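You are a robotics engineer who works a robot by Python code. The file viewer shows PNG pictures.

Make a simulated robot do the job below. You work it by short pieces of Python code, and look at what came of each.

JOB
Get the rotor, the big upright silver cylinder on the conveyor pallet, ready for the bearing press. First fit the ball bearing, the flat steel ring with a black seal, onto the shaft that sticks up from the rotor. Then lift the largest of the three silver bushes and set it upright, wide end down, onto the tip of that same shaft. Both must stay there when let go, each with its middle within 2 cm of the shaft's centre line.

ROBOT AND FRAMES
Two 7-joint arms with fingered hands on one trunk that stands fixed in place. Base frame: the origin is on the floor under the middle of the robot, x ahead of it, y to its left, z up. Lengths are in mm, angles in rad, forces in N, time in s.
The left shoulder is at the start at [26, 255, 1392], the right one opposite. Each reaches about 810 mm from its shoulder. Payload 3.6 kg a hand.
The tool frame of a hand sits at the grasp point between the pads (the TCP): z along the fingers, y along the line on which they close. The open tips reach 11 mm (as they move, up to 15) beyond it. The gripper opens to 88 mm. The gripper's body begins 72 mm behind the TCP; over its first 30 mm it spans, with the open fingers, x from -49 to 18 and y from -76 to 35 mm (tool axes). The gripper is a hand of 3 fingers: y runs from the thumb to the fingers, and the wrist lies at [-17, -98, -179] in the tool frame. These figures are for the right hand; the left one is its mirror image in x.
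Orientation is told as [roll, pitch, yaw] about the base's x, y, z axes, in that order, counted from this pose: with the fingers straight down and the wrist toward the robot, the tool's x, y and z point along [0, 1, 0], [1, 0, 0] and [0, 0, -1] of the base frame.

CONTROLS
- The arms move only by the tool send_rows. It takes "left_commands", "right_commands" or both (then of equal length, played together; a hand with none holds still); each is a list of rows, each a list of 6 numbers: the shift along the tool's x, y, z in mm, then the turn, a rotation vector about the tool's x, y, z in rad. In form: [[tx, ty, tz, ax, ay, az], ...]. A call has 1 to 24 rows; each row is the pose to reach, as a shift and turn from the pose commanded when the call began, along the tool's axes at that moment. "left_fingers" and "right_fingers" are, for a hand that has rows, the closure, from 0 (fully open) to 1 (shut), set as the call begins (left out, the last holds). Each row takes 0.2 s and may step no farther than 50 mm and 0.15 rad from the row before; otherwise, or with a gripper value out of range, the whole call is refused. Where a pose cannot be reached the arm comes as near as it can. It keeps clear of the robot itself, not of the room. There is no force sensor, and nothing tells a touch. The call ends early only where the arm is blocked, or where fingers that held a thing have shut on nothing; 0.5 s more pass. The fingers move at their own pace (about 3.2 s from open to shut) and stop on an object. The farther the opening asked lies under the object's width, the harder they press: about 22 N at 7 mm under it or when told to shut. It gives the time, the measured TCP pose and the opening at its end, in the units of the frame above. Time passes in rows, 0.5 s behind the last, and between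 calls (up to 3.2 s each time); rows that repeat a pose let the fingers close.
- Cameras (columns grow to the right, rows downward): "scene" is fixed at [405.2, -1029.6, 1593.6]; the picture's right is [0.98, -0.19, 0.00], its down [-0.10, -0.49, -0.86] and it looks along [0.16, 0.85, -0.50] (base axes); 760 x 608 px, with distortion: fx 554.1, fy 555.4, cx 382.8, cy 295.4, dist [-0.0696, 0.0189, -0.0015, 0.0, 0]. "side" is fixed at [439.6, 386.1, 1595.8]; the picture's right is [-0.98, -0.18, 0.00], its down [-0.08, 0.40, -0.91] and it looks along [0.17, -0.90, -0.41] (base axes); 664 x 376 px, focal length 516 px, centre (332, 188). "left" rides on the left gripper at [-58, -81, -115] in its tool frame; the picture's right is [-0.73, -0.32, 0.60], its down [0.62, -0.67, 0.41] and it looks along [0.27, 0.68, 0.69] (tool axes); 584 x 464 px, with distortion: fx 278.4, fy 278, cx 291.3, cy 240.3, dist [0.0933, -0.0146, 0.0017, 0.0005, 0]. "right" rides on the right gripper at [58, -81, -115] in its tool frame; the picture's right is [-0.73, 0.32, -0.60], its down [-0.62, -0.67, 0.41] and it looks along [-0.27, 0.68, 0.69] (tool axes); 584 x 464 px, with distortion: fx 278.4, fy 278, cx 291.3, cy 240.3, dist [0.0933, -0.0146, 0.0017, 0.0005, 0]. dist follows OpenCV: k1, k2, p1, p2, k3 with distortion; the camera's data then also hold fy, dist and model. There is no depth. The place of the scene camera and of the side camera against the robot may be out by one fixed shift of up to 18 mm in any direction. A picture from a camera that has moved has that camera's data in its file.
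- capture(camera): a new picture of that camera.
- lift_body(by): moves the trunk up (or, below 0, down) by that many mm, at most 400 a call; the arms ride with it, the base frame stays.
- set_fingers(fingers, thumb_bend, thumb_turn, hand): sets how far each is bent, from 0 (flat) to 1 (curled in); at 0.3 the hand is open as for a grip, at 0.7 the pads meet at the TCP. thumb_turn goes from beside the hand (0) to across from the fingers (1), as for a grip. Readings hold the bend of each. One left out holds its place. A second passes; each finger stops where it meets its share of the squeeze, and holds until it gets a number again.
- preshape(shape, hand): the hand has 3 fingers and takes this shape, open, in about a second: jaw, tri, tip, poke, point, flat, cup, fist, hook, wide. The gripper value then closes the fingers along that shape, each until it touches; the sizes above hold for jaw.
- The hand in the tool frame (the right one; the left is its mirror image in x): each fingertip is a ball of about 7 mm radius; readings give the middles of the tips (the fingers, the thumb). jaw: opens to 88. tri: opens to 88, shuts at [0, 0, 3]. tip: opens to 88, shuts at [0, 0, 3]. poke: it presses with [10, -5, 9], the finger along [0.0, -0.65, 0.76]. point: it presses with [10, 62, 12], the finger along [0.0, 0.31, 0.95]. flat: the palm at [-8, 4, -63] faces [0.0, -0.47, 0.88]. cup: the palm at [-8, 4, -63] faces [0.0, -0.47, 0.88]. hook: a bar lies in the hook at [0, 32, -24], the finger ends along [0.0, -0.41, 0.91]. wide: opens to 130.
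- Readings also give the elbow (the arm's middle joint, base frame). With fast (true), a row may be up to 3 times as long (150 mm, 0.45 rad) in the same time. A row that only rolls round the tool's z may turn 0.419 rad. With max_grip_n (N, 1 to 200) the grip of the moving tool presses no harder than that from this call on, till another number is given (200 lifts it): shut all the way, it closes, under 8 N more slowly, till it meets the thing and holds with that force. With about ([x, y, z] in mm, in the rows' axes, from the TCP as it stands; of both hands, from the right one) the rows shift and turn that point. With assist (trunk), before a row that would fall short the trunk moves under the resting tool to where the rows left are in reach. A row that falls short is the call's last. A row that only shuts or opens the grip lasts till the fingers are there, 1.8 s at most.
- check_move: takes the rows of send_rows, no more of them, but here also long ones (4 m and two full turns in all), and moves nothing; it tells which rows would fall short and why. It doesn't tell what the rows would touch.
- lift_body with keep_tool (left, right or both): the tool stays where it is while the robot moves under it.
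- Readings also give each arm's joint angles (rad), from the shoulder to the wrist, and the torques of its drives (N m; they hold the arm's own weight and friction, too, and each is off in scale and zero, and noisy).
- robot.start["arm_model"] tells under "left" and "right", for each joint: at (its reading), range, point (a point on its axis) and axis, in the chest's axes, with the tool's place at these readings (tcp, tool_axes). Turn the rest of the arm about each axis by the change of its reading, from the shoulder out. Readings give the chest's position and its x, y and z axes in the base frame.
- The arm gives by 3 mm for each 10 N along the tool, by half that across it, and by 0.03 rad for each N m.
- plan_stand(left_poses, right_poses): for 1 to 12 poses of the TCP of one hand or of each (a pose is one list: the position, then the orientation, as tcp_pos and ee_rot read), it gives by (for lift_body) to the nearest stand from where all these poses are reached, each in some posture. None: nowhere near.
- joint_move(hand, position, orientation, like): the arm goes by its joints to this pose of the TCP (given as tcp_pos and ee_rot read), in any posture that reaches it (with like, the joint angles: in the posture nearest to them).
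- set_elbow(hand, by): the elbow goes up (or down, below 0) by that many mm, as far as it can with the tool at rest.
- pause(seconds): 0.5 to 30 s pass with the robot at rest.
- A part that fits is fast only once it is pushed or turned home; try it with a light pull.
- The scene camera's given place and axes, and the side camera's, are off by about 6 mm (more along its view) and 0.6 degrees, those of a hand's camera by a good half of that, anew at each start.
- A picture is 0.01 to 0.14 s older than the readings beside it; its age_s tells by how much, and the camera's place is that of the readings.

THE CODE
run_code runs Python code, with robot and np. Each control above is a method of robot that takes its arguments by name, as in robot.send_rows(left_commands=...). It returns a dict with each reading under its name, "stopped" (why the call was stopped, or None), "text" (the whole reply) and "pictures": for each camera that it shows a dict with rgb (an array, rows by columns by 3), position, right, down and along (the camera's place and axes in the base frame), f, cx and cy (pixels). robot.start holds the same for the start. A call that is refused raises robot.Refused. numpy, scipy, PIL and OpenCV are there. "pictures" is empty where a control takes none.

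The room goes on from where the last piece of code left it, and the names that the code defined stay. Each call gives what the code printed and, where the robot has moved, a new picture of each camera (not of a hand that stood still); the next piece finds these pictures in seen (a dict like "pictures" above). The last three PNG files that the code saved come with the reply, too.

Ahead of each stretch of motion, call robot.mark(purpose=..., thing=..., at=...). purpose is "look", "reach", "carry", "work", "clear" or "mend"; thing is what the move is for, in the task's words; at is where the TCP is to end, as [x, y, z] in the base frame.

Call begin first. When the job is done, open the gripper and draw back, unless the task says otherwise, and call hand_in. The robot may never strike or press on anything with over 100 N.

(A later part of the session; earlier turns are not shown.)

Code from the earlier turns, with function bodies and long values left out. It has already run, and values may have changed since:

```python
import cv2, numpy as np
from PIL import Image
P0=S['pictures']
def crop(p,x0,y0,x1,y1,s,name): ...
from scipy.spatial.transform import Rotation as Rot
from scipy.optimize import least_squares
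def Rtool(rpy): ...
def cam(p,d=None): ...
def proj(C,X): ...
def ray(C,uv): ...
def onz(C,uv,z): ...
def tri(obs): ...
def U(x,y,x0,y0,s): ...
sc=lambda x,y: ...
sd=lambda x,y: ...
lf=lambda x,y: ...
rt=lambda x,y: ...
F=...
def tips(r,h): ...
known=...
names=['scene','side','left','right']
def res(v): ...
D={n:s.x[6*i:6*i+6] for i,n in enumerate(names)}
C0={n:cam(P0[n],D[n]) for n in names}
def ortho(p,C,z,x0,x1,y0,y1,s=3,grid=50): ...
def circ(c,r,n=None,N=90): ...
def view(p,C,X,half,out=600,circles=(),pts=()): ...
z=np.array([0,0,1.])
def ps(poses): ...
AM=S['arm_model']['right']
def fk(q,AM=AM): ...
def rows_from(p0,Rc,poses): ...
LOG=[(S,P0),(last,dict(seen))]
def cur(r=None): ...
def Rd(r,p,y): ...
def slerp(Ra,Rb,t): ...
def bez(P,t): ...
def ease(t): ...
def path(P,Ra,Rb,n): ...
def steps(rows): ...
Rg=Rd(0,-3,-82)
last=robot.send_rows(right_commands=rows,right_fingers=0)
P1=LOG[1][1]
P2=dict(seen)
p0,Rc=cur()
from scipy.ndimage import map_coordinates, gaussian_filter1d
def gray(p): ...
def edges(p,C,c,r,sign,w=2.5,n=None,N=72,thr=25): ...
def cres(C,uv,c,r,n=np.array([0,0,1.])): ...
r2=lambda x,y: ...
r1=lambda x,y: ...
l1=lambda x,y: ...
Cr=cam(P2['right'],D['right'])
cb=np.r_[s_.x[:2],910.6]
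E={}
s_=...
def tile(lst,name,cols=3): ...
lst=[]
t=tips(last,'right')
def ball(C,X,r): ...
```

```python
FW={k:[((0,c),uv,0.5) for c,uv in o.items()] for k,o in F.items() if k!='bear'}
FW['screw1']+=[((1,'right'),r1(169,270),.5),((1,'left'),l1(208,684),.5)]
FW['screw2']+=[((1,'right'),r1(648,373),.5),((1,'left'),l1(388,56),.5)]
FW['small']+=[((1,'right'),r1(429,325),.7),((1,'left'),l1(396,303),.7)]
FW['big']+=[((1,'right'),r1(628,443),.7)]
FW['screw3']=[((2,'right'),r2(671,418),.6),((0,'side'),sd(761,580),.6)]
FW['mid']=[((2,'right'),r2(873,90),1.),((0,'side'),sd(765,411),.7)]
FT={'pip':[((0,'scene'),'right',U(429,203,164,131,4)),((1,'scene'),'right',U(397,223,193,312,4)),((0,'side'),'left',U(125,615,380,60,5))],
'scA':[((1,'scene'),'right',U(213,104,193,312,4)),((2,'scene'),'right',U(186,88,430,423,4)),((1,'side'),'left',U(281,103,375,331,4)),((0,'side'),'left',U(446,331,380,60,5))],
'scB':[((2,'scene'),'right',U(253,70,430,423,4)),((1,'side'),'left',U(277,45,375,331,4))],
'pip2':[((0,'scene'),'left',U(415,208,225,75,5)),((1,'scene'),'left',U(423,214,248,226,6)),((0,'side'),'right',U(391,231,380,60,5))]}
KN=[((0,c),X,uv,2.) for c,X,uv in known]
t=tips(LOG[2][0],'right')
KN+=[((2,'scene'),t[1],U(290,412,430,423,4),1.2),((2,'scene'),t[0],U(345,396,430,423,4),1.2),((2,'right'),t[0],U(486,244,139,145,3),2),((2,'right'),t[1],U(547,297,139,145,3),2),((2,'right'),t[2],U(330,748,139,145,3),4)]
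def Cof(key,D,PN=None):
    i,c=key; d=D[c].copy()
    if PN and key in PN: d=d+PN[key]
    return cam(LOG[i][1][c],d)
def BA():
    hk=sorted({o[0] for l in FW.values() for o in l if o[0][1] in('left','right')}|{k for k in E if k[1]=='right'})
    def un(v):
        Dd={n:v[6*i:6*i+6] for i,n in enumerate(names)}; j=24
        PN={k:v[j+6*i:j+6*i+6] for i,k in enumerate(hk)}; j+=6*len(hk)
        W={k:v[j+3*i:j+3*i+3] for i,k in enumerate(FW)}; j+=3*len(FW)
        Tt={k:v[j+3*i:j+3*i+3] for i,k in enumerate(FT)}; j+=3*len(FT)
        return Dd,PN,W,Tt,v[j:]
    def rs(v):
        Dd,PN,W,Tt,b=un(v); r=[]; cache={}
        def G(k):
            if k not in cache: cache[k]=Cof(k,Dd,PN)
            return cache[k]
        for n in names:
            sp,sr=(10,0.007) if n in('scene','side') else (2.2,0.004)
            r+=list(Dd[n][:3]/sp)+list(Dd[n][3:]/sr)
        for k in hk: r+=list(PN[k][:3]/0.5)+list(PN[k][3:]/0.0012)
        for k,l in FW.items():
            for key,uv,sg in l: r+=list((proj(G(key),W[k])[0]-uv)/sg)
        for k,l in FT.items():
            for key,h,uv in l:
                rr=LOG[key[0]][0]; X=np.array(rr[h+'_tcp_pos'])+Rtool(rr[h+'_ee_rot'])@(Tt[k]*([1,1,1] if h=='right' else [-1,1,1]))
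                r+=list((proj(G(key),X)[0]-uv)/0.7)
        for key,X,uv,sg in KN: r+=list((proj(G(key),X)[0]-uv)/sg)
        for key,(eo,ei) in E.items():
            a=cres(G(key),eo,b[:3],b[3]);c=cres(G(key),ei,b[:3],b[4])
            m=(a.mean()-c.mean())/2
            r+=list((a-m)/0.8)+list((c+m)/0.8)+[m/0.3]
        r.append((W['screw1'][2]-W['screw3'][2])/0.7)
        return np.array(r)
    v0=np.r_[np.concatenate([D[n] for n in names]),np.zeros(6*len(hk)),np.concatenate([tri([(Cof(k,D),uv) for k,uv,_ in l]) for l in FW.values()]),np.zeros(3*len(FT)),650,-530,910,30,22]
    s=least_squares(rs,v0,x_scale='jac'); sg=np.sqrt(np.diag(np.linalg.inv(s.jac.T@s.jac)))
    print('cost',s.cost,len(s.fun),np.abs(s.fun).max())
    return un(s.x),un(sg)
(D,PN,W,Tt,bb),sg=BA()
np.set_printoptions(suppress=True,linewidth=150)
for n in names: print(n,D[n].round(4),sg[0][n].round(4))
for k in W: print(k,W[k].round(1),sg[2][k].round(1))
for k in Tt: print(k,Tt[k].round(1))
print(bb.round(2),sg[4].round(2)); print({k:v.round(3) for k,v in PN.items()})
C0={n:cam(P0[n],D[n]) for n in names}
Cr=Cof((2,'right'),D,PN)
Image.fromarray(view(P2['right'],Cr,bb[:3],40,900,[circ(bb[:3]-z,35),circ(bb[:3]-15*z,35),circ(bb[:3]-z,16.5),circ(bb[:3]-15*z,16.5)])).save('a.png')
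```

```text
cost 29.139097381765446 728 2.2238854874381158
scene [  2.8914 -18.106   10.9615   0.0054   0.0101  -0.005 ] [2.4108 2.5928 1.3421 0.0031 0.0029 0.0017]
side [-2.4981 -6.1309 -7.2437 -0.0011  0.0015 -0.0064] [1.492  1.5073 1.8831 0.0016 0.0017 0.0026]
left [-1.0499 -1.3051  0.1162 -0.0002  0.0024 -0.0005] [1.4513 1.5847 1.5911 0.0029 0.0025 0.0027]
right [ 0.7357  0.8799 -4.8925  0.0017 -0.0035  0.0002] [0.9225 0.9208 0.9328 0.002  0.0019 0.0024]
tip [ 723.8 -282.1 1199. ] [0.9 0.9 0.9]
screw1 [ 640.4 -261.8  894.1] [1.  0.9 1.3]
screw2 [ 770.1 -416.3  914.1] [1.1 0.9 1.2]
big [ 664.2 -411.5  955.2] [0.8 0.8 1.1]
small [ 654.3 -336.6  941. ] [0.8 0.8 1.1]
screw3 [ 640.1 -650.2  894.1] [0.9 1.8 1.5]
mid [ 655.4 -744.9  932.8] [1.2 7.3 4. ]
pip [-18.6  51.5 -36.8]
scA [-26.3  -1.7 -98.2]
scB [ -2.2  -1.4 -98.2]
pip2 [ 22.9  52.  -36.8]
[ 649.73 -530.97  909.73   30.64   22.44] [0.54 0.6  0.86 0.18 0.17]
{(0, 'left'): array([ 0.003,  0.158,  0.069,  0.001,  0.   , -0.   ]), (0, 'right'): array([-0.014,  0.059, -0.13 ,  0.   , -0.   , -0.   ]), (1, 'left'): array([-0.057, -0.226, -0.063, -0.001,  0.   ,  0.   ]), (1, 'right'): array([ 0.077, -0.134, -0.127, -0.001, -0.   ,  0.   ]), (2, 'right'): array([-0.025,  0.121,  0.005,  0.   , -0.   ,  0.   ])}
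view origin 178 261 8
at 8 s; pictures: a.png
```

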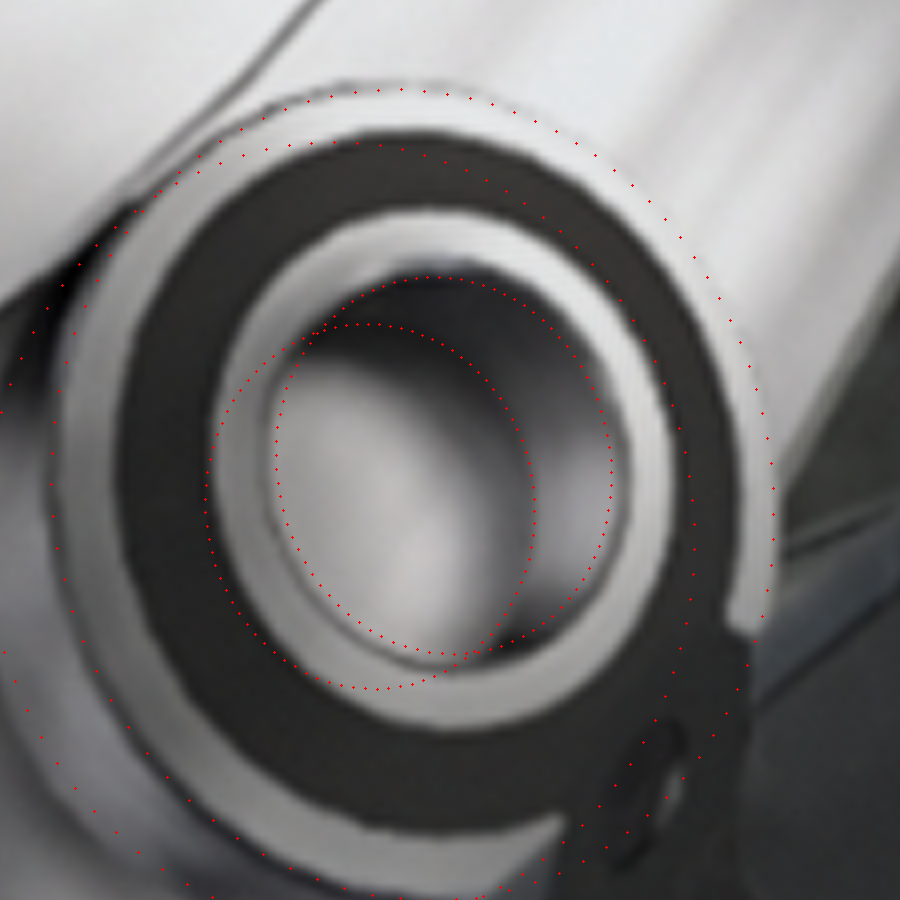

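```python
RNG=np.array(AM['range'])
def chest(r): return np.array(r['chest position'],float),np.array(r['chest axes'],float).T
def fkw(q,ch):
    t,R,p=fk(q); return ch[0]+ch[1]@t,ch[1]@R,ch[0]+p@ch[1].T
def ik(p,R,ch,q0,w=0.02):
    def f(q):
        t,Rq,_=fkw(q,ch); return np.r_[(t-p),300*Rot.from_matrix(Rq.T@R).as_rotvec(),w*(q-q0)]
    s=least_squares(f,np.clip(q0,RNG[:,0]+.03,RNG[:,1]-.03),bounds=(RNG[:,0]+.02,RNG[:,1]-.02)); return s.x,np.linalg.norm(s.fun[:6])
ch=chest(last); qn=np.array(last['right_joint angles'])
print(fkw(qn,ch)[0],last['right_tcp_pos'])
p0,Rc=cur()
for M in ([480,-540,1000],[450,-540,1000],[420,-540,1000],[450,-500,1050],[420,-500,1050],[380,-500,1050],[450,-580,1050],[420,-580,1080],[440,-540,940],[400,-450,1000]):
  for yw in (-10,-45):
    r=robot.check_move(right_commands=rows_from(p0,Rc,[(M,Rd(0,-3,yw)),([600,-380,1100],Rd(0,-3,-10)),([750,-281,1090],Rd(0,-3,-10))]))
    print(M,yw,r['text'].split('\n')[0][:140])
```

```text
[ 647.47258288 -524.57363163  979.31466505] [648.8, -526.8, 974.7]
[480, -540, 1000] -10 right hand would fall short: row 3 (row 3: joint 1, 2 at its end (1 is at the shoulder); short by 41.0 mm and 0.0 rad; another posture of th
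[480, -540, 1000] -45 right hand would fall short: row 3 (row 3: joint 2 at its end (1 is at the shoulder); short by 40.0 mm and 0.0 rad; another posture of the a
[450, -540, 1000] -10 right hand would fall short: row 3 (row 3: joint 1, 2 at its end (1 is at the shoulder); short by 41.0 mm and 0.0 rad; another posture of th
[450, -540, 1000] -45 right hand would fall short: row 3 (row 3: joint 2 at its end (1 is at the shoulder); short by 40.0 mm and 0.0 rad; another posture of the a
[420, -540, 1000] -10 right hand would fall short: row 3 (row 3: joint 1, 2 at its end (1 is at the shoulder); short by 41.0 mm and 0.0 rad; another posture of th
[420, -540, 1000] -45 right hand would fall short: row 3 (row 3: joint 1, 2 at its end (1 is at the shoulder); short by 40.0 mm and 0.0 rad; another posture of th
[450, -500, 1050] -10 right hand would fall short: row 3 (row 3: joint 1, 2 at its end (1 is at the shoulder); short by 41.0 mm and 0.0 rad; another posture of th
[450, -500, 1050] -45 right hand would fall short: row 3 (row 3: joint 2 at its end (1 is at the shoulder); short by 40.0 mm and 0.0 rad; another posture of the a
[420, -500, 1050] -10 right hand would fall short: row 3 (row 3: joint 1, 2 at its end (1 is at the shoulder); short by 41.0 mm and 0.0 rad; another posture of th
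[420, -500, 1050] -45 right hand would fall short: row 3 (row 3: joint 2 at its end (1 is at the shoulder); short by 40.0 mm and 0.0 rad; another posture of the a
[380, -500, 1050] -10 right hand would fall short: row 3 (row 3: joint 1, 2 at its end (1 is at the shoulder); short by 41.0 mm and 0.0 rad; another posture of th
[380, -500, 1050] -45 right hand would fall short: row 3 (row 3: joint 2 at its end (1 is at the shoulder); short by 42.0 mm and 0.0 rad; another posture of the a
[450, -580, 1050] -10 right hand would fall short: row 3 (row 3: joint 1, 2 at its end (1 is at the shoulder); short by 41.0 mm and 0.0 rad; another posture of th
[450, -580, 1050] -45 right hand would fall short: row 3 (row 3: joint 1, 2 at its end (1 is at the shoulder); short by 40.0 mm and 0.0 rad; another posture of th
[420, -580, 1080] -10 right hand would fall short: row 3 (row 3: joint 1, 2 at its end (1 is at the shoulder); short by 41.0 mm and 0.0 rad; another posture of th
[420, -580, 1080] -45 right hand would fall short: row 3 (row 3: joint 2 at its end (1 is at the shoulder); short by 42.0 mm and 0.0 rad; another posture of the a
[440, -540, 940] -10 right hand would fall short: row 3 (row 3: joint 1, 2 at its end (1 is at the shoulder); short by 41.0 mm and 0.0 rad; another posture of th
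[440, -540, 940] -45 right hand would fall short: row 3 (row 3: joint 1, 2 at its end (1 is at the shoulder); short by 40.0 mm and 0.0 rad; another posture of th
[400, -450, 1000] -10 right hand would fall short: row 3 (row 3: joint 1, 2 at its end (1 is at the shoulder); short by 41.0 mm and 0.0 rad; another posture of th
[400, -450, 1000] -45 right hand would fall short: row 3 (row 3: joint 1, 2 at its end (1 is at the shoulder); short by 40.0 mm and 0.0 rad; another posture of th
at 8 s; pictures: scene, side
```

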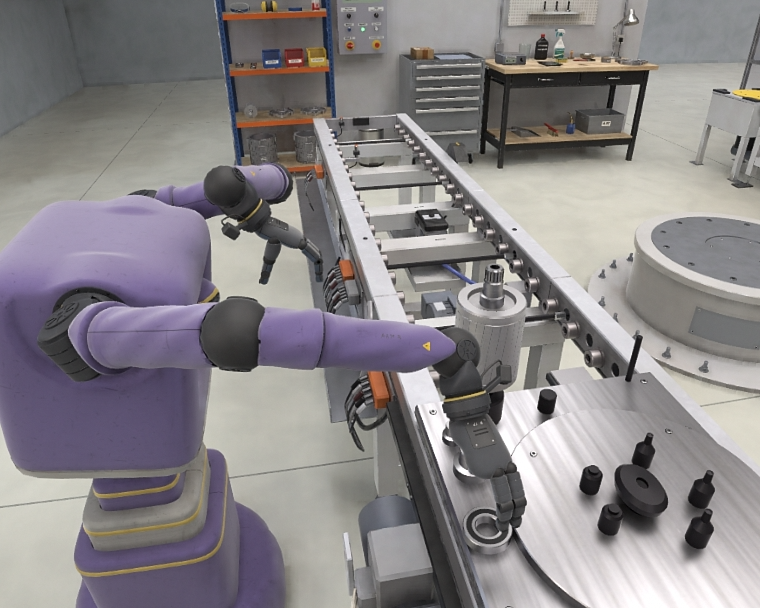

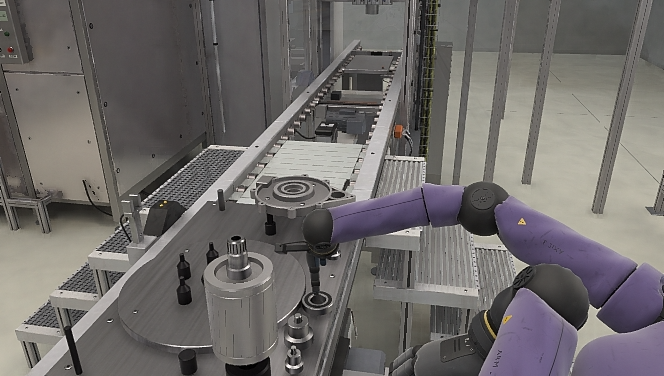

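```python
ch2=(np.array([28,-2,1272.]),Rot.from_euler('y',0.06).as_matrix())
def sim(qa,qb,ch,pr=True,n=10):
    a=fkw(qa,ch)[0];b=fkw(qb,ch)[0];u=(b-a)/np.linalg.norm(b-a); dev=0;tilt=0;zmin=1e9
    for t in np.linspace(0,1,n+1):
        p,R,pts=fkw(qa*(1-t)+qb*t,ch); s_=np.clip((p-a)@u,0,np.linalg.norm(b-a)); d=np.linalg.norm(p-a-s_*u); ti=np.degrees(np.arccos(-R[2,2]))
        dev=max(dev,d);tilt=max(tilt,ti);zmin=min(zmin,p[2])
        if pr: print(round(t,1),p.round(),round(d),round(ti),'elbow',pts[3].round(),'wrist',pts[5].round())
    return round(dev),round(tilt),round(zmin)
qB0=np.array([1.8,0.4,-1.8,1.0,1.5,-1.3,1.2])
for A,ya in (([630,-530,1130],-60),([560,-500,1150],-30),([520,-450,1180],-10)):
  for Bp in ([690,-290,1260],[620,-310,1260],[560,-340,1250]):
    qa,e1=ik(np.array(A),Rd(0,-3,ya),ch2,qn); qb,e2=ik(np.array(Bp),Rd(0,-3,-10),ch2,qB0)
    print(A,Bp,qa.round(2),qb.round(2),round(e1,1),round(e2,1),sim(qa,qb,ch2,False))
qa,_=ik(np.array([640,-530,1130]),Rd(0,-3,-75),ch2,qn); qb,_=ik(np.array([690,-290,1250]),Rd(0,-3,-10),ch2,qB0)
qm,e=ik(np.array([440,-520,1190]),Rd(0,-3,-25),ch2,np.array([0.3,1.57,-0.5,1.7,1.5,-1.3,1.2]),0.5); print(qm.round(2),e)
sim(qa,qm,ch2);sim(qm,qb,ch2)
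```

```text
[630, -530, 1130] [690, -290, 1260] [-1.04  2.45  0.65  1.02  1.5  -1.07  1.4 ] [ 2.    0.51 -1.76  0.94  1.43 -1.19  0.65] 0.0 0.0 (410, 34, 961)
[630, -530, 1130] [620, -310, 1260] [-1.04  2.45  0.65  1.02  1.5  -1.07  1.4 ] [ 2.08  0.77 -1.75  1.4   1.36 -1.27  0.84] 0.0 0.0 (365, 29, 1035)
[630, -530, 1130] [560, -340, 1250] [-1.04  2.45  0.65  1.02  1.5  -1.07  1.4 ] [ 2.1   0.99 -1.72  1.69  1.32 -1.33  0.9 ] 0.0 0.0 (345, 24, 1085)
[560, -500, 1150] [690, -290, 1260] [-0.72  2.09  0.61  1.57  1.32 -0.93  1.09] [ 2.    0.51 -1.76  0.94  1.43 -1.19  0.65] 0.0 0.0 (224, 32, 997)
[560, -500, 1150] [620, -310, 1260] [-0.72  2.09  0.61  1.57  1.32 -0.93  1.09] [ 2.08  0.77 -1.75  1.4   1.36 -1.27  0.84] 0.0 0.0 (183, 27, 1067)
[560, -500, 1150] [560, -340, 1250] [-0.72  2.09  0.61  1.57  1.32 -0.93  1.09] [ 2.1   0.99 -1.72  1.69  1.32 -1.33  0.9 ] 0.0 0.0 (164, 21, 1108)
[520, -450, 1180] [690, -290, 1260] [-0.62  1.91  0.74  1.79  1.38 -0.99  0.75] [ 2.    0.51 -1.76  0.94  1.43 -1.19  0.65] 0.0 0.0 (172, 33, 1032)
[520, -450, 1180] [620, -310, 1260] [-0.62  1.91  0.74  1.79  1.38 -0.99  0.75] [ 2.08  0.77 -1.75  1.4   1.36 -1.27  0.84] 0.0 0.0 (129, 27, 1096)
[520, -450, 1180] [560, -340, 1250] [-0.62  1.91  0.74  1.79  1.38 -0.99  0.75] [ 2.1   0.99 -1.72  1.69  1.32 -1.33  0.9 ] 0.0 0.0 (109, 20, 1133)
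[ 0.37  1.74 -0.13  1.95  1.27 -1.19  0.87] 0.0014721154640045496
0.0 [ 634. -530. 1131.] 0 3 elbow [ 303. -414. 1352.] wrist [ 588. -431. 1304.]
0.1 [ 611. -563. 1172.] 48 5 elbow [ 276. -437. 1380.] wrist [ 562. -459. 1342.]
0.2 [ 581. -592. 1203.] 85 7 elbow [ 245. -458. 1402.] wrist [ 531. -485. 1370.]
0.3 [ 550. -614. 1223.] 110 8 elbow [ 211. -478. 1416.] wrist [ 498. -508. 1389.]
0.4 [ 518. -629. 1232.] 123 8 elbow [ 178. -496. 1421.] wrist [ 465. -525. 1400.]
0.5 [ 490. -635. 1232.] 125 7 elbow [ 145. -513. 1419.] wrist [ 433. -537. 1402.]
0.6 [ 467. -631. 1225.] 117 6 elbow [ 116. -527. 1410.] wrist [ 405. -543. 1399.]
0.7 [ 451. -617. 1214.] 100 4 elbow [  91. -539. 1394.] wrist [ 381. -540. 1390.]
0.8 [ 442. -593. 1203.] 74 3 elbow [  73. -550. 1374.] wrist [ 362. -531. 1380.]
0.9 [ 439. -561. 1194.] 41 2 elbow [  62. -557. 1351.] wrist [ 347. -514. 1371.]
1.0 [ 440. -520. 1190.] 0 3 elbow [  58. -563. 1327.] wrist [ 336. -490. 1364.]
0.0 [ 440. -520. 1190.] 0 3 elbow [  58. -563. 1327.] wrist [ 336. -490. 1364.]
0.1 [ 453. -528. 1162.] 32 7 elbow [  68. -567. 1290.] wrist [ 349. -518. 1338.]
0.2 [ 474. -521. 1133.] 64 14 elbow [  88. -565. 1258.] wrist [ 371. -530. 1310.]
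0.3 [ 501. -499. 1110.] 93 19 elbow [ 118. -557. 1235.] wrist [ 401. -528. 1286.]
0.4 [ 533. -466. 1096.] 113 23 elbow [ 154. -544. 1222.] wrist [ 437. -511. 1271.]
0.5 [ 565. -427. 1092.] 125 24 elbow [ 193. -526. 1220.] wrist [ 475. -482. 1267.]
0.6 [ 597. -388. 1099.] 125 24 elbow [ 231. -504. 1231.] wrist [ 511. -446. 1276.]
0.7 [ 625. -351. 1118.] 115 20 elbow [ 264. -478. 1254.] wrist [ 541. -405. 1297.]
0.8 [ 651. -322. 1148.] 91 15 elbow [ 291. -449. 1285.] wrist [ 564. -364. 1329.]
0.9 [ 673. -302. 1192.] 54 8 elbow [ 308. -417. 1325.] wrist [ 578. -324. 1372.]
1.0 [ 690. -290. 1250.] 0 3 elbow [ 314. -384. 1368.] wrist [ 582. -288. 1424.]
at 8 s; pictures: none, as the robot has not moved
```

```python
def brief(r):
    for k in ('stopped','t','right_tcp_pos','right_ee_rot','right_opening','right_bend','right_fingertips','right_joint angles','right_joint torques','right_elbow','chest position'): print(k,r.get(k))
def go(poses,**kw):
    global last
    p0,Rc=cur(); rows=rows_from(p0,Rc,poses); print('steps',steps(rows))
    last=robot.send_rows(right_commands=rows,**kw); brief(last); return last
p0,Rc=cur(); Rg=Rd(0,-2,-82); G=np.array([649.7,-531,908.7])
robot.mark(purpose='reach',thing='ball bearing',at=list(G))
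go(path([p0,G+[0,0,45],G+[0,0,22],G],Rc,Rg,6));
```

```text
steps (np.float64(14.1), np.float64(0.004))
stopped None
t 9.4
right_tcp_pos [648.0, -531.5, 907.5]
right_ee_rot [-0.002, -0.039, -1.436]
right_opening 87.5
right_bend [0.3, 0.3, 0.97]
right_fingertips [[10.1, 50.8, 2.5], [-10.0, 51.5, 3.3], [-0.2, -51.8, 0.7]]
right_joint angles [-1.134, 2.541, 0.635, 0.904, 1.539, -1.203, 1.766]
right_joint torques [15.29, 2.15, 3.23, -4.28, -0.75, -0.04, 0.04]
right_elbow [341.6, -415.2, 1182.2]
chest position [63.7, -0.9, 1132.5]
at 9 s; pictures: scene, right, side
```

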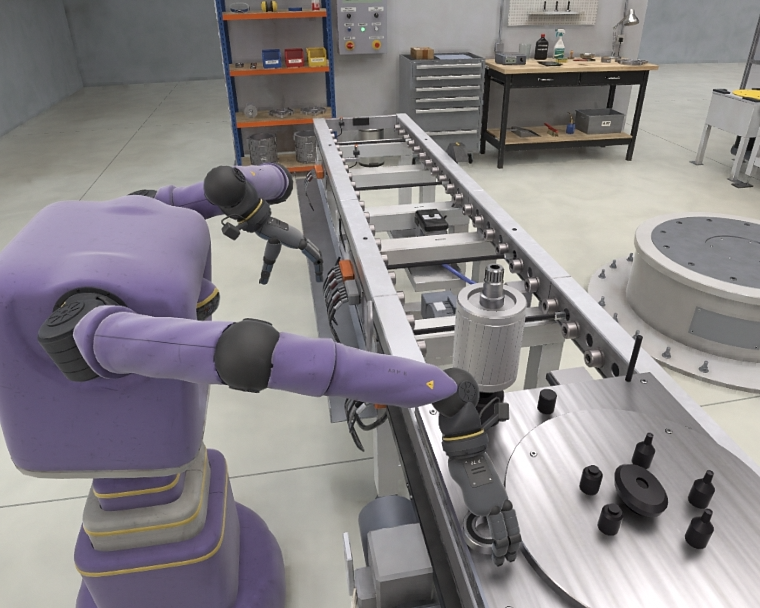

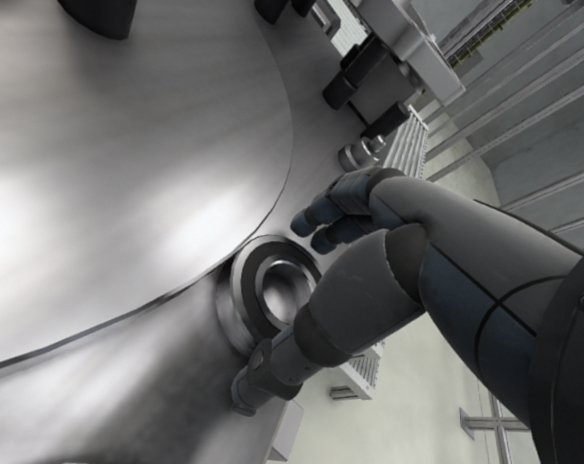

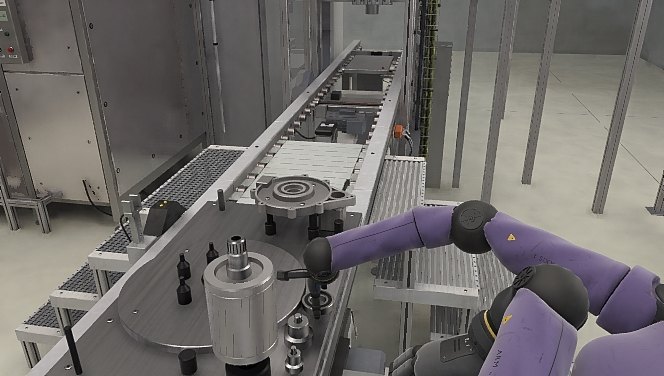

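```python
P3=dict(seen); LOG.append((last,P3))
Cr=Cof((3,'right'),D)
def fitring(p,C,c,n=z,w=2.5,free_n=False):
    c=np.array(c,float); n=np.array(n,float)
    for it in range(2):
        eo=edges(p,C,c,bb[3],1,w,n,120,18); ei=edges(p,C,c,bb[4],-1,w,n,120,18)
        def nn(v): return (np.r_[v[3:5],1]/np.linalg.norm(np.r_[v[3:5],1])) if free_n else n
        f=lambda v:np.r_[cres(C,eo,v[:3],bb[3],nn(v)),cres(C,ei,v[:3],bb[4],nn(v))]
        s=least_squares(f,np.r_[c,n[:2]/n[2]] if free_n else c,loss='cauchy',f_scale=0.4,x_scale='jac'); n=nn(s.x); c=s.x[:3]
    ok=np.abs(s.fun)<0.8
    return c,n,eo[ok[:len(eo)]],ei[ok[len(eo):]]
c,n,eo,ei=fitring(P3['right'],Cr,bb[:3]); print(c,len(eo),len(ei))
E[(3,'right')]=[eo,ei]
(D,PN,W,Tt,bb),sg=BA(); print(bb.round(2),sg[4].round(2),D['right'].round(4),W['tip'].round(1),PN[(3,'right')].round(3))
C0={n:cam(P0[n],D[n]) for n in names}
Cr=Cof((3,'right'),D,PN); t=tips(last,'right'); print(t)
cs=[circ(bb[:3]-z,36),circ(bb[:3]-16*z,36),circ(bb[:3]-z,17.3)]
tile([(P3['right'],Cr,bb[:3],60,750,cs,t),(P3['scene'],C0['scene'],bb[:3],65,750,cs,t)],'a.png',2)
```

```text
[ 649.63383056 -531.45156573  908.78389708] 52 58
cost 31.600582968426213 845 2.394174619254038
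[ 649.77 -530.97  909.57   30.68   22.43] [0.53 0.6  0.84 0.15 0.13] [ 0.735   0.7825 -5.2672  0.0018 -0.0036  0.0003] [ 723.9 -282.  1199. ] [ 0.11  -0.074 -0.29  -0.    -0.     0.   ]
[[ 664.83835479 -580.54162329  906.96241918]
 [ 645.01712343 -583.96552007  906.23049159]
 [ 640.84806285 -480.26301952  904.78124546]]
view origin 164 166 3
view origin 440 479 8
at 9 s; pictures: a.png
```

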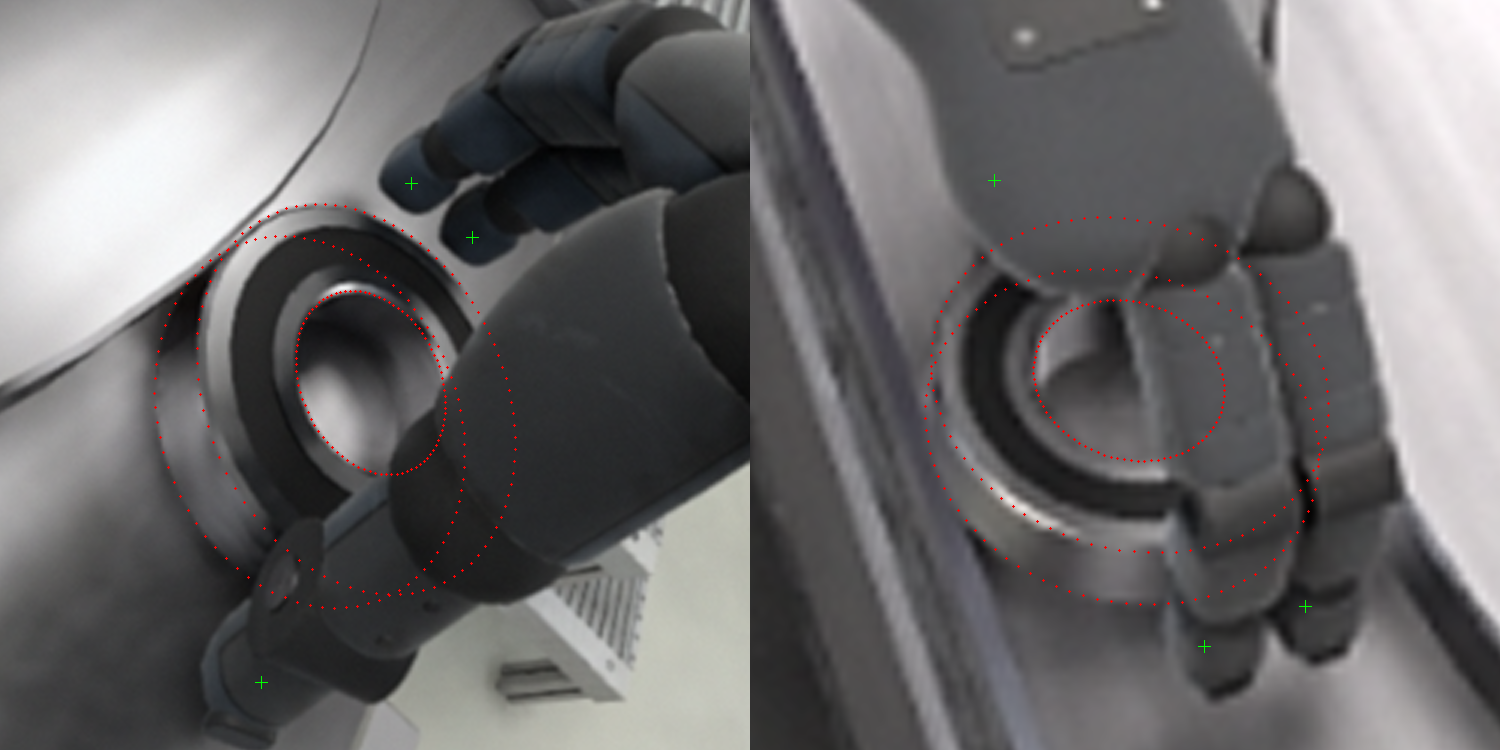

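```python
robot.mark(purpose='reach',thing='ball bearing',at=[649.6,-531.2,907.5])
last=robot.send_rows(right_commands=[[1.5,0,0,0,0,0]]*4,right_fingers=1); brief(last)
```

```text
stopped None
t 10.7
right_tcp_pos [651.5, -530.7, 908.2]
right_ee_rot [0.001, -0.03, -1.436]
right_opening 68.2
right_bend [0.41, 0.38, 0.98]
right_fingertips [[9.7, 39.2, 3.0], [-10.1, 39.8, 3.2], [-0.1, -42.6, 3.4]]
right_joint angles [-1.141, 2.545, 0.642, 0.885, 1.552, -1.203, 1.751]
right_joint torques [16.37, 1.77, 3.43, -4.54, -0.92, -0.13, 0.09]
right_elbow [344.2, -416.0, 1181.5]
chest position [63.7, -0.9, 1132.5]
at 11 s; pictures: scene, right, side
```

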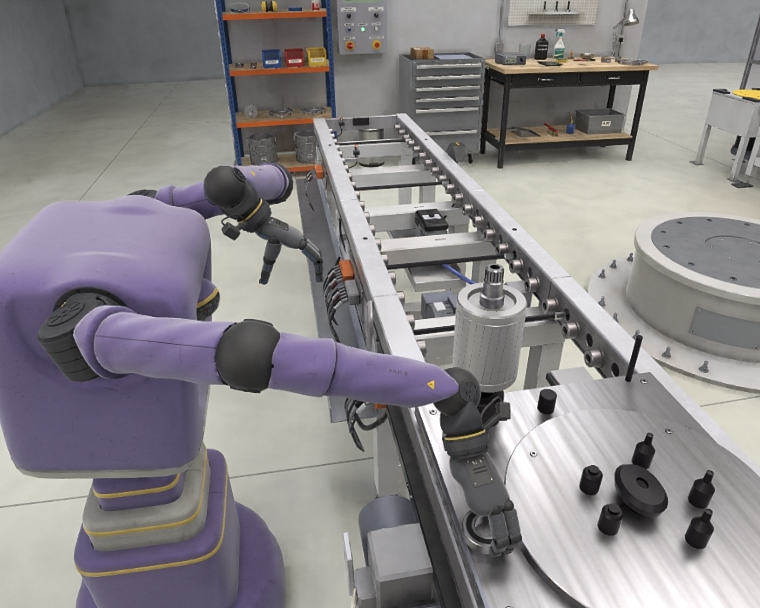

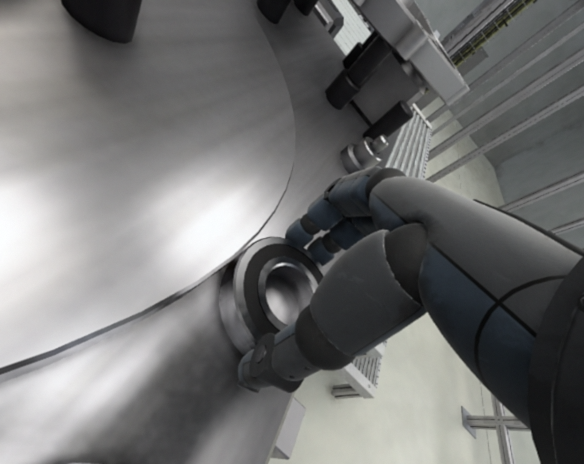

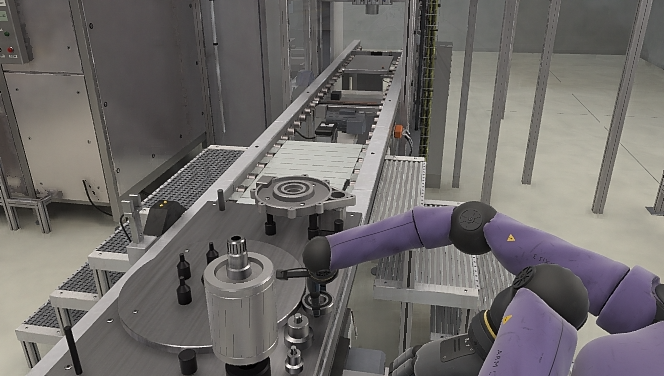

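```python
P4=dict(seen); LOG.append((last,P4))
def inhand(r,p,ct,nt):
    p0,Rc=cur(r); C=cam(p,D['right'])
    c,n,eo,ei=fitring(p,C,p0+Rc@ct,Rc@nt,free_n=True)
    print('ring world',c.round(2),'tilt deg',np.degrees(n[:2]).round(2),len(eo),len(ei),'| tool',(Rc.T@(c-p0)).round(2),np.degrees(Rc.T@n)[:2].round(2))
    return Rc.T@(c-p0),Rc.T@n
p0,Rc=cur(); ct,nt=inhand(last,P4['right'],Rc.T@(bb[:3]-p0),Rc.T@z)
robot.mark(purpose='carry',thing='ball bearing',at=[724,-282,1165])
go(path([p0,p0+[-1,0,25],p0+[-4,0,45]],Rc,Rc,4));
```

```text
ring world [ 649.59 -530.99  909.46] tilt deg [-0.2   0.06] 49 54 | tool [-1.93  0.07 -1.26] [-0.14  1.63]
steps (np.float64(14.3), np.float64(0.0))
stopped None
t 11.9
right_tcp_pos [647.6, -529.4, 953.6]
right_ee_rot [0.0, -0.031, -1.436]
right_opening 64.8
right_bend [0.42, 0.4, 0.98]
right_fingertips [[9.7, 39.2, 3.0], [-9.1, 38.9, 3.3], [0.5, -40.6, 2.4]]
right_joint angles [-1.033, 2.522, 0.641, 0.942, 1.552, -1.271, 1.721]
right_joint torques [16.94, 2.46, 4.31, -5.09, -1.04, -0.1, 0.02]
right_elbow [331.1, -420.6, 1207.5]
chest position [63.9, -1.1, 1132.5]
at 12 s; pictures: scene, right, side
```

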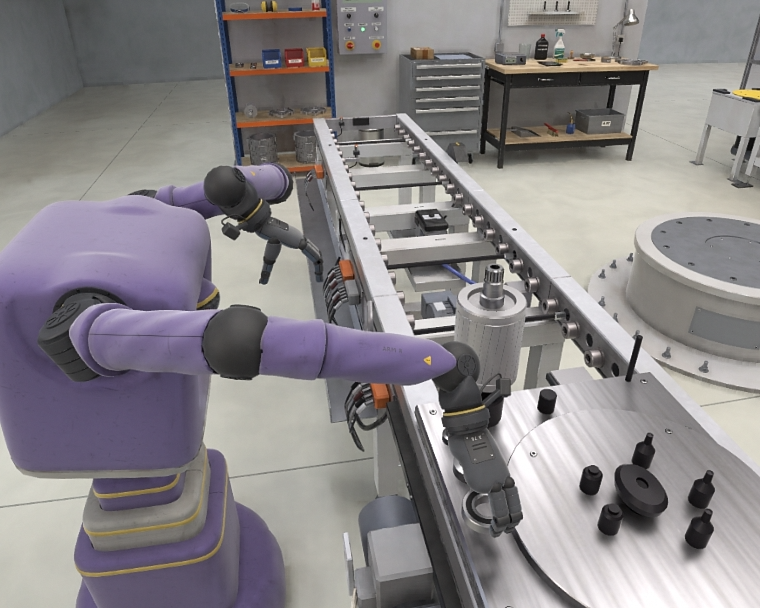

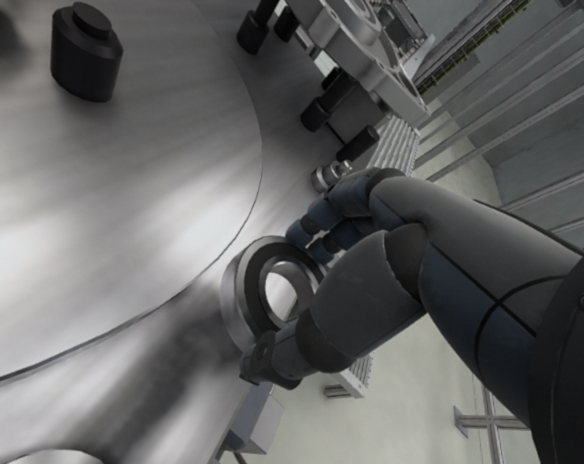

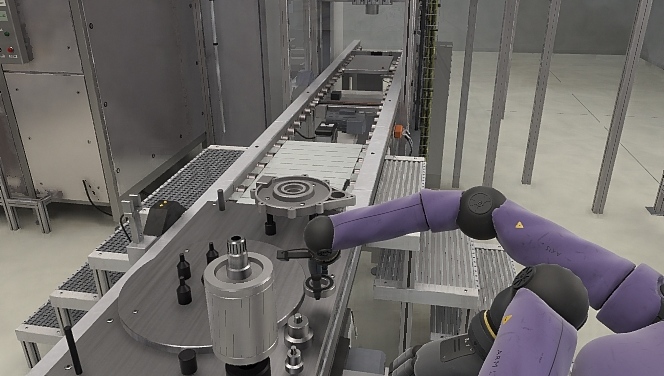

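```python
P5=dict(seen); LOG.append((last,P5))
ct,nt=inhand(last,P5['right'],ct,nt)
p0,Rc=cur(); c=p0+Rc@ct;n=Rc@nt
cs=[circ(c-n,36,n),circ(c-16*n,36,n),circ(c-n,17.3,n)]
tile([(P5['right'],cam(P5['right'],D['right']),c,60,600,cs),(P5['scene'],C0['scene'],c,65,600,cs),(P5['side'],C0['side'],c,65,600,cs)],'a.png',3)
```

```text
ring world [ 645.67 -531.28  954.76] tilt deg [-0.54  0.24] 48 52 | tool [-2.17  1.64 -1.11] [-0.5   1.47]
view origin 142 141 2
view origin 437 455 6
view origin 289 252 10
at 12 s; pictures: a.png
```

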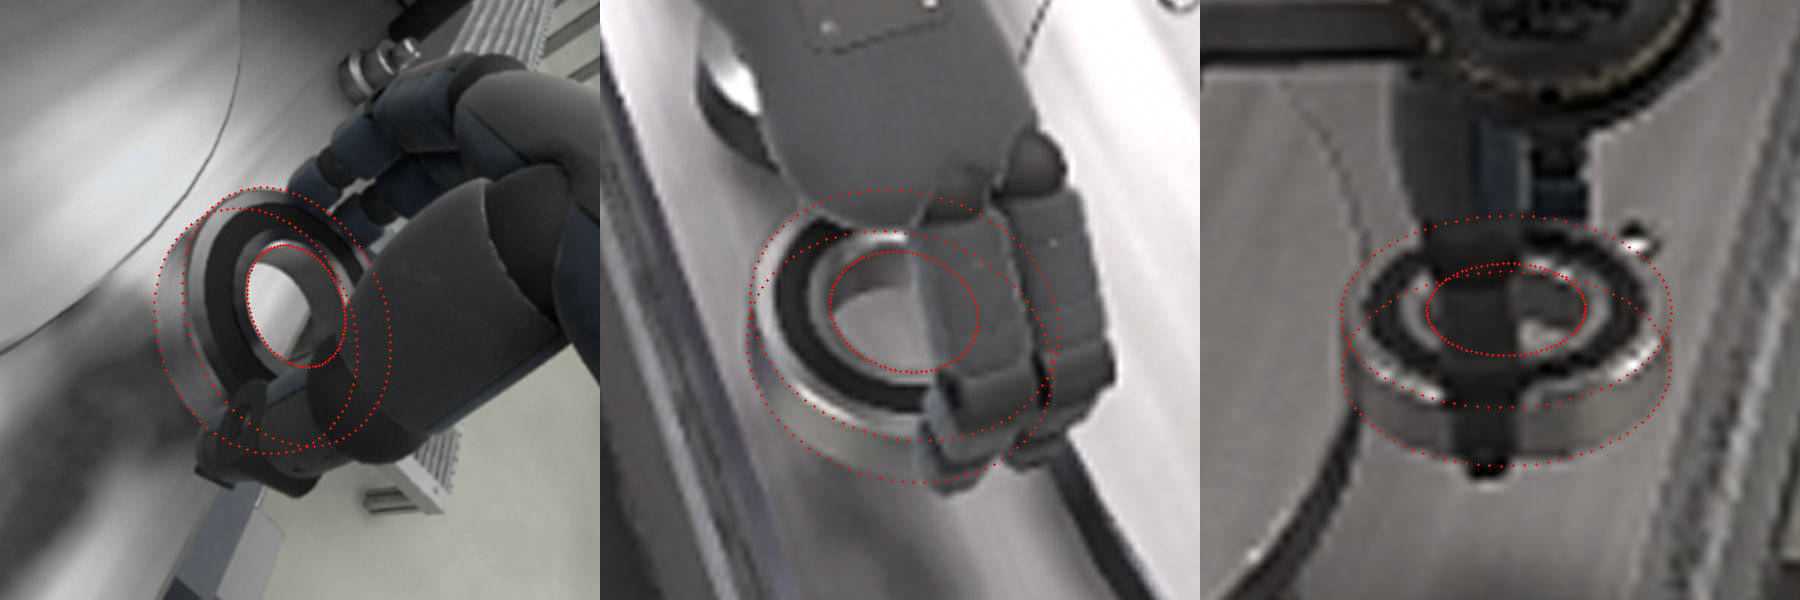

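```python
qn=np.array(last['right_joint angles'])
def plen(qa,qb,ch):
    P=np.array([fkw(qa*(1-t)+qb*t,ch)[0] for t in np.linspace(0,1,15)]); return np.linalg.norm(np.diff(P,axis=0),axis=1).sum()
res_=[]
for A in ([560,-480,1230],[530,-450,1250],[500,-480,1250],[500,-420,1250],[540,-380,1250],[470,-450,1250]):
  for ya in (-50,-15):
    qa,e1=ik(np.array(A),Rd(0,-2,ya),ch2,qn)
    for Bp in ([620,-310,1250],[580,-330,1250],[540,-350,1250]):
      for q1 in (1.2,1.8):
        qb,e2=ik(np.array(Bp),Rd(0,-2,-10),ch2,np.array([q1,0.6,-q1+.1,1.4,1.5,-1.5,1.0]))
        L=np.linalg.norm(np.array(A)-[648,-529,1094])+plen(qa,qb,ch2)+np.linalg.norm(np.array(Bp)-[724,-282,1230])
        res_.append((round(L),A,ya,Bp,qb.round(2).tolist(),sim(qa,qb,ch2,False)))
for r in sorted(res_,key=lambda r:r[0]+5*r[5][1])[:14]: print(r)
```

```text
(784, [470, -450, 1250], -15, [540, -350, 1250], [1.58, 0.99, -1.0, 1.75, 1.11, -1.64, 0.79], (94, 13, 1183))
(767, [470, -450, 1250], -15, [540, -350, 1250], [2.01, 1.06, -1.58, 1.75, 1.3, -1.41, 0.87], (81, 18, 1179))
(805, [500, -480, 1250], -15, [540, -350, 1250], [1.58, 0.99, -1.0, 1.75, 1.11, -1.64, 0.79], (109, 13, 1174))
(793, [500, -480, 1250], -15, [540, -350, 1250], [2.01, 1.06, -1.58, 1.75, 1.3, -1.41, 0.87], (98, 18, 1171))
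(815, [470, -450, 1250], -15, [580, -330, 1250], [1.63, 0.86, -1.07, 1.59, 1.07, -1.6, 0.76], (110, 17, 1163))
(795, [470, -450, 1250], -15, [580, -330, 1250], [2.0, 0.92, -1.61, 1.59, 1.29, -1.37, 0.86], (96, 22, 1159))
(841, [500, -420, 1250], -15, [540, -350, 1250], [1.58, 0.99, -1.0, 1.75, 1.11, -1.64, 0.79], (141, 13, 1183))
(831, [500, -420, 1250], -15, [540, -350, 1250], [2.01, 1.06, -1.58, 1.75, 1.3, -1.41, 0.87], (130, 18, 1176))
(839, [500, -480, 1250], -15, [580, -330, 1250], [1.63, 0.86, -1.07, 1.59, 1.07, -1.6, 0.76], (126, 17, 1151))
(864, [530, -450, 1250], -15, [540, -350, 1250], [1.58, 0.99, -1.0, 1.75, 1.11, -1.64, 0.79], (158, 13, 1174))
(823, [500, -480, 1250], -15, [580, -330, 1250], [2.0, 0.92, -1.61, 1.59, 1.29, -1.37, 0.86], (113, 22, 1148))
(869, [470, -450, 1250], -50, [540, -350, 1250], [1.58, 0.99, -1.0, 1.75, 1.11, -1.64, 0.79], (129, 15, 1182))
(878, [560, -480, 1230], -15, [540, -350, 1250], [1.58, 0.99, -1.0, 1.75, 1.11, -1.64, 0.79], (175, 14, 1159))
(861, [530, -450, 1250], -15, [540, -350, 1250], [2.01, 1.06, -1.58, 1.75, 1.3, -1.41, 0.87], (150, 18, 1168))
at 12 s; pictures: none, as the robot has not moved
```

```python
p0,Rc=cur(); RA=Rd(0,-2,-15)
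poses=path([p0,p0+[-20,0,90],[490,-470,1095]],Rc,RA,12)
r=robot.check_move(right_commands=rows_from(p0,Rc,poses)); print(r['text'])
if r['text'].startswith('every'):
    robot.mark(purpose='carry',thing='ball bearing',at=[724,-282,1165])
    go(poses)
    if last['stopped'] is None and last['right_opening']>55:
        last=robot.lift_body(by=145); print(last['text'])
```

```text
every row is in reach
right fingertips at the last pose, as now bent (base frame): [[530.0, -471.0, 1094.0], [525.0, -490.0, 1094.0], [450.0, -459.0, 1091.0]]
steps (np.float64(25.5), np.float64(0.126))
stopped None
t 14.7
right_tcp_pos [490.1, -470.7, 1095.4]
right_ee_rot [-0.006, -0.032, -0.257]
right_opening 65.3
right_bend [0.41, 0.41, 0.99]
right_fingertips [[9.6, 39.0, 3.6], [-10.3, 39.0, 5.0], [0.2, -40.8, 3.0]]
right_joint angles [-0.099, 1.768, 0.586, 1.922, 1.415, -1.295, 0.735]
right_joint torques [7.15, 11.55, 9.47, -1.91, -0.53, 0.45, -0.02]
right_elbow [120.5, -557.4, 1201.3]
chest position [60.6, -2.3, 1132.5]
t: 17.0
left_tcp_pos: [406.7, -82.5, 1253.9]
left_ee_rot: [0.001, -0.004, 0.0]
left_opening: 87.6
left_shape: jaw
left_bend: [0.3, 0.3, 0.97]
left_fingertips: [[-9.6, 51.3, 2.6], [10.1, 50.8, 2.8], [0.3, -50.8, 1.2]]
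left_joint angles: [1.751, -0.084, -1.175, 1.691, 1.047, -2.016, 1.546]
left_joint torques: [12.54, -0.55, 7.55, 0.25, -0.24, 0.0, 0.05]
left_elbow: [346.1, 200.3, 1325.6]
right_tcp_pos: [489.7, -471.2, 1239.2]
right_ee_rot: [-0.004, -0.034, -0.259]
right_opening: 65.1
right_shape: jaw
right_bend: [0.41, 0.4, 0.99]
right_fingertips: [[9.6, 39.0, 3.6], [-10.3, 39.0, 5.0], [0.2, -40.8, 3.0]]
right_joint angles: [-0.192, 2.011, 0.365, 1.794, 1.56, -1.023, 0.744]
right_joint torques: [9.15, 10.99, 9.51, -3.84, -0.46, 0.35, -0.02]
right_elbow: [100.9, -533.2, 1407.2]
trunk travel left (down, up): [-419.0, 338.0]
chest position: [24.7, -2.4, 1276.3]
chest axes: [[0.9984, 0.0001, -0.0568], [0.0, 1.0, 0.0019], [0.0568, -0.0019, 0.9984]]
at 17 s; pictures: scene, right, left, side
```

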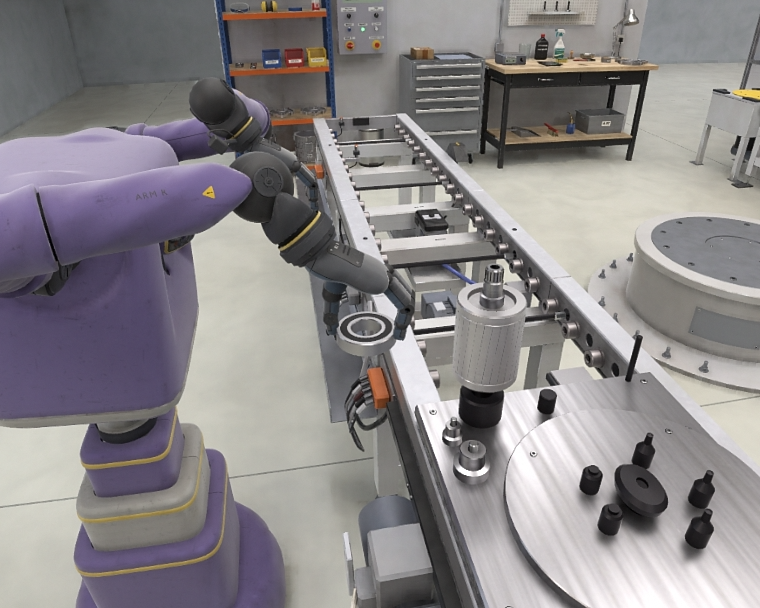

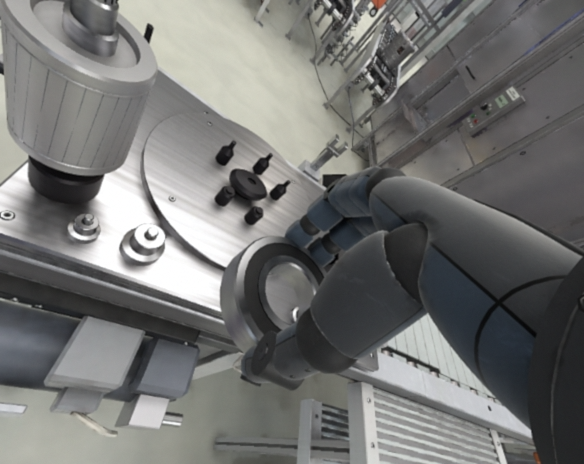

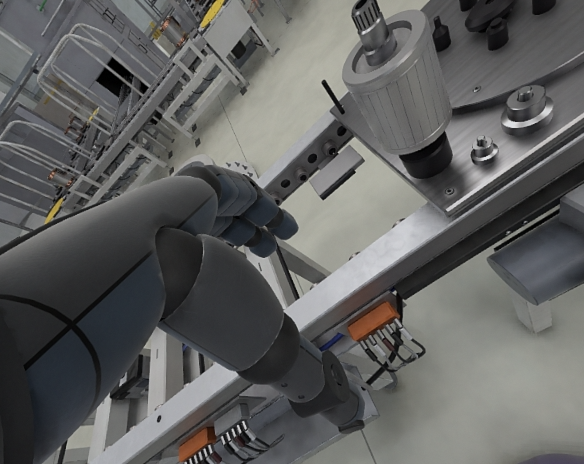

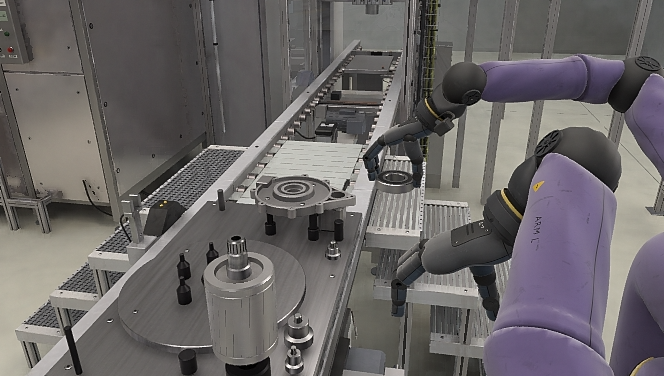

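```python
P6=dict(seen); LOG.append((last,P6))
ct,nt=inhand(last,P6['right'],ct,nt)
p0,Rc=cur(); c=p0+Rc@ct;n=Rc@nt
for k in ('scene','side'):
    c_,n_,eo,ei=fitring(P6[k],C0[k],c,n,free_n=True); print(k,c_.round(2),np.degrees(n_[:2]).round(2),len(eo),len(ei))
cs=[circ(c-n,36,n),circ(c-16*n,36,n),circ(c-n,17.3,n)]
tile([(P6['right'],cam(P6['right'],D['right']),c,50,600,cs),(P6['scene'],C0['scene'],c,55,600,cs),(P6['side'],C0['side'],c,55,600,cs)],'a.png',3)
ch=chest(last); qn=np.array(last['right_joint angles'])
for Bp in ([550,-345,1255],[570,-340,1265]):
  for q1 in (1.0,1.4):
    qb,e=ik(np.array(Bp),Rd(0,-2,-12),ch,np.array([q1,0.6,-q1+.1,1.4,1.5,-1.5,1.0])); print(Bp,qb.round(2),e,sim(qn,qb,ch,False))
qb,e=ik(np.array([550,-345,1255]),Rd(0,-2,-12),ch,np.array([1.3,0.6,-1.2,1.4,1.5,-1.5,1.0])); print(qb); sim(qn,qb,ch)
```

```text
ring world [ 490.14 -473.28 1241.61] tilt deg [-0.04 -0.06] 60 55 | tool [-1.91  1.04 -2.37] [-0.3   1.92]
scene [ 488.53 -473.72 1242.22] [-0.17  0.26] 120 120
side [ 489.25 -472.57 1240.24] [0.37 1.76] 102 99
view origin 192 192 3
view origin 317 276 6
view origin 364 145 10
[550, -345, 1255] [ 1.51  0.9  -0.89  1.7   1.01 -1.72  0.77] 9.634382182606563e-07 (101, 13, 1172)
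[550, -345, 1255] [ 1.72  0.98 -1.2   1.7   1.15 -1.58  0.85] 1.0496605485014057e-06 (99, 16, 1169)
[570, -340, 1265] [ 1.56  0.84 -0.92  1.6   1.   -1.7   0.74] 9.544249466328878e-07 (108, 14, 1168)
[570, -340, 1265] [ 1.76  0.91 -1.23  1.6   1.14 -1.57  0.81] 8.183864577310438e-07 (105, 17, 1165)
[ 1.66082714  0.96141987 -1.11541504  1.7026008   1.11247319 -1.61500205  0.82891741]
0.0 [ 488. -469. 1242.] 0 2 elbow [ 103. -533. 1407.] wrist [ 382. -457. 1417.]
0.1 [ 467. -512. 1239.] 48 3 elbow [  77. -548. 1383.] wrist [ 360. -496. 1413.]
0.2 [ 451. -539. 1226.] 81 6 elbow [  62. -558. 1352.] wrist [ 345. -525. 1400.]
0.3 [ 445. -548. 1207.] 97 9 elbow [  58. -565. 1320.] wrist [ 340. -540. 1382.]
0.4 [ 449. -542. 1188.] 100 12 elbow [  67. -567. 1289.] wrist [ 345. -544. 1365.]
0.5 [ 461. -523. 1175.] 91 14 elbow [  86. -565. 1264.] wrist [ 360. -534. 1353.]
0.6 [ 480. -494. 1170.] 77 15 elbow [ 114. -559. 1248.] wrist [ 381. -512. 1349.]
0.7 [ 502. -458. 1177.] 67 14 elbow [ 147. -548. 1242.] wrist [ 404. -480. 1355.]
0.8 [ 522. -419. 1193.] 55 11 elbow [ 182. -534. 1248.] wrist [ 425. -439. 1373.]
0.9 [ 539. -381. 1220.] 32 6 elbow [ 214. -516. 1267.] wrist [ 439. -391. 1399.]
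1.0 [ 550. -345. 1255.] 0 2 elbow [ 241. -496. 1296.] wrist [ 445. -340. 1430.]
at 17 s; pictures: a.png
```

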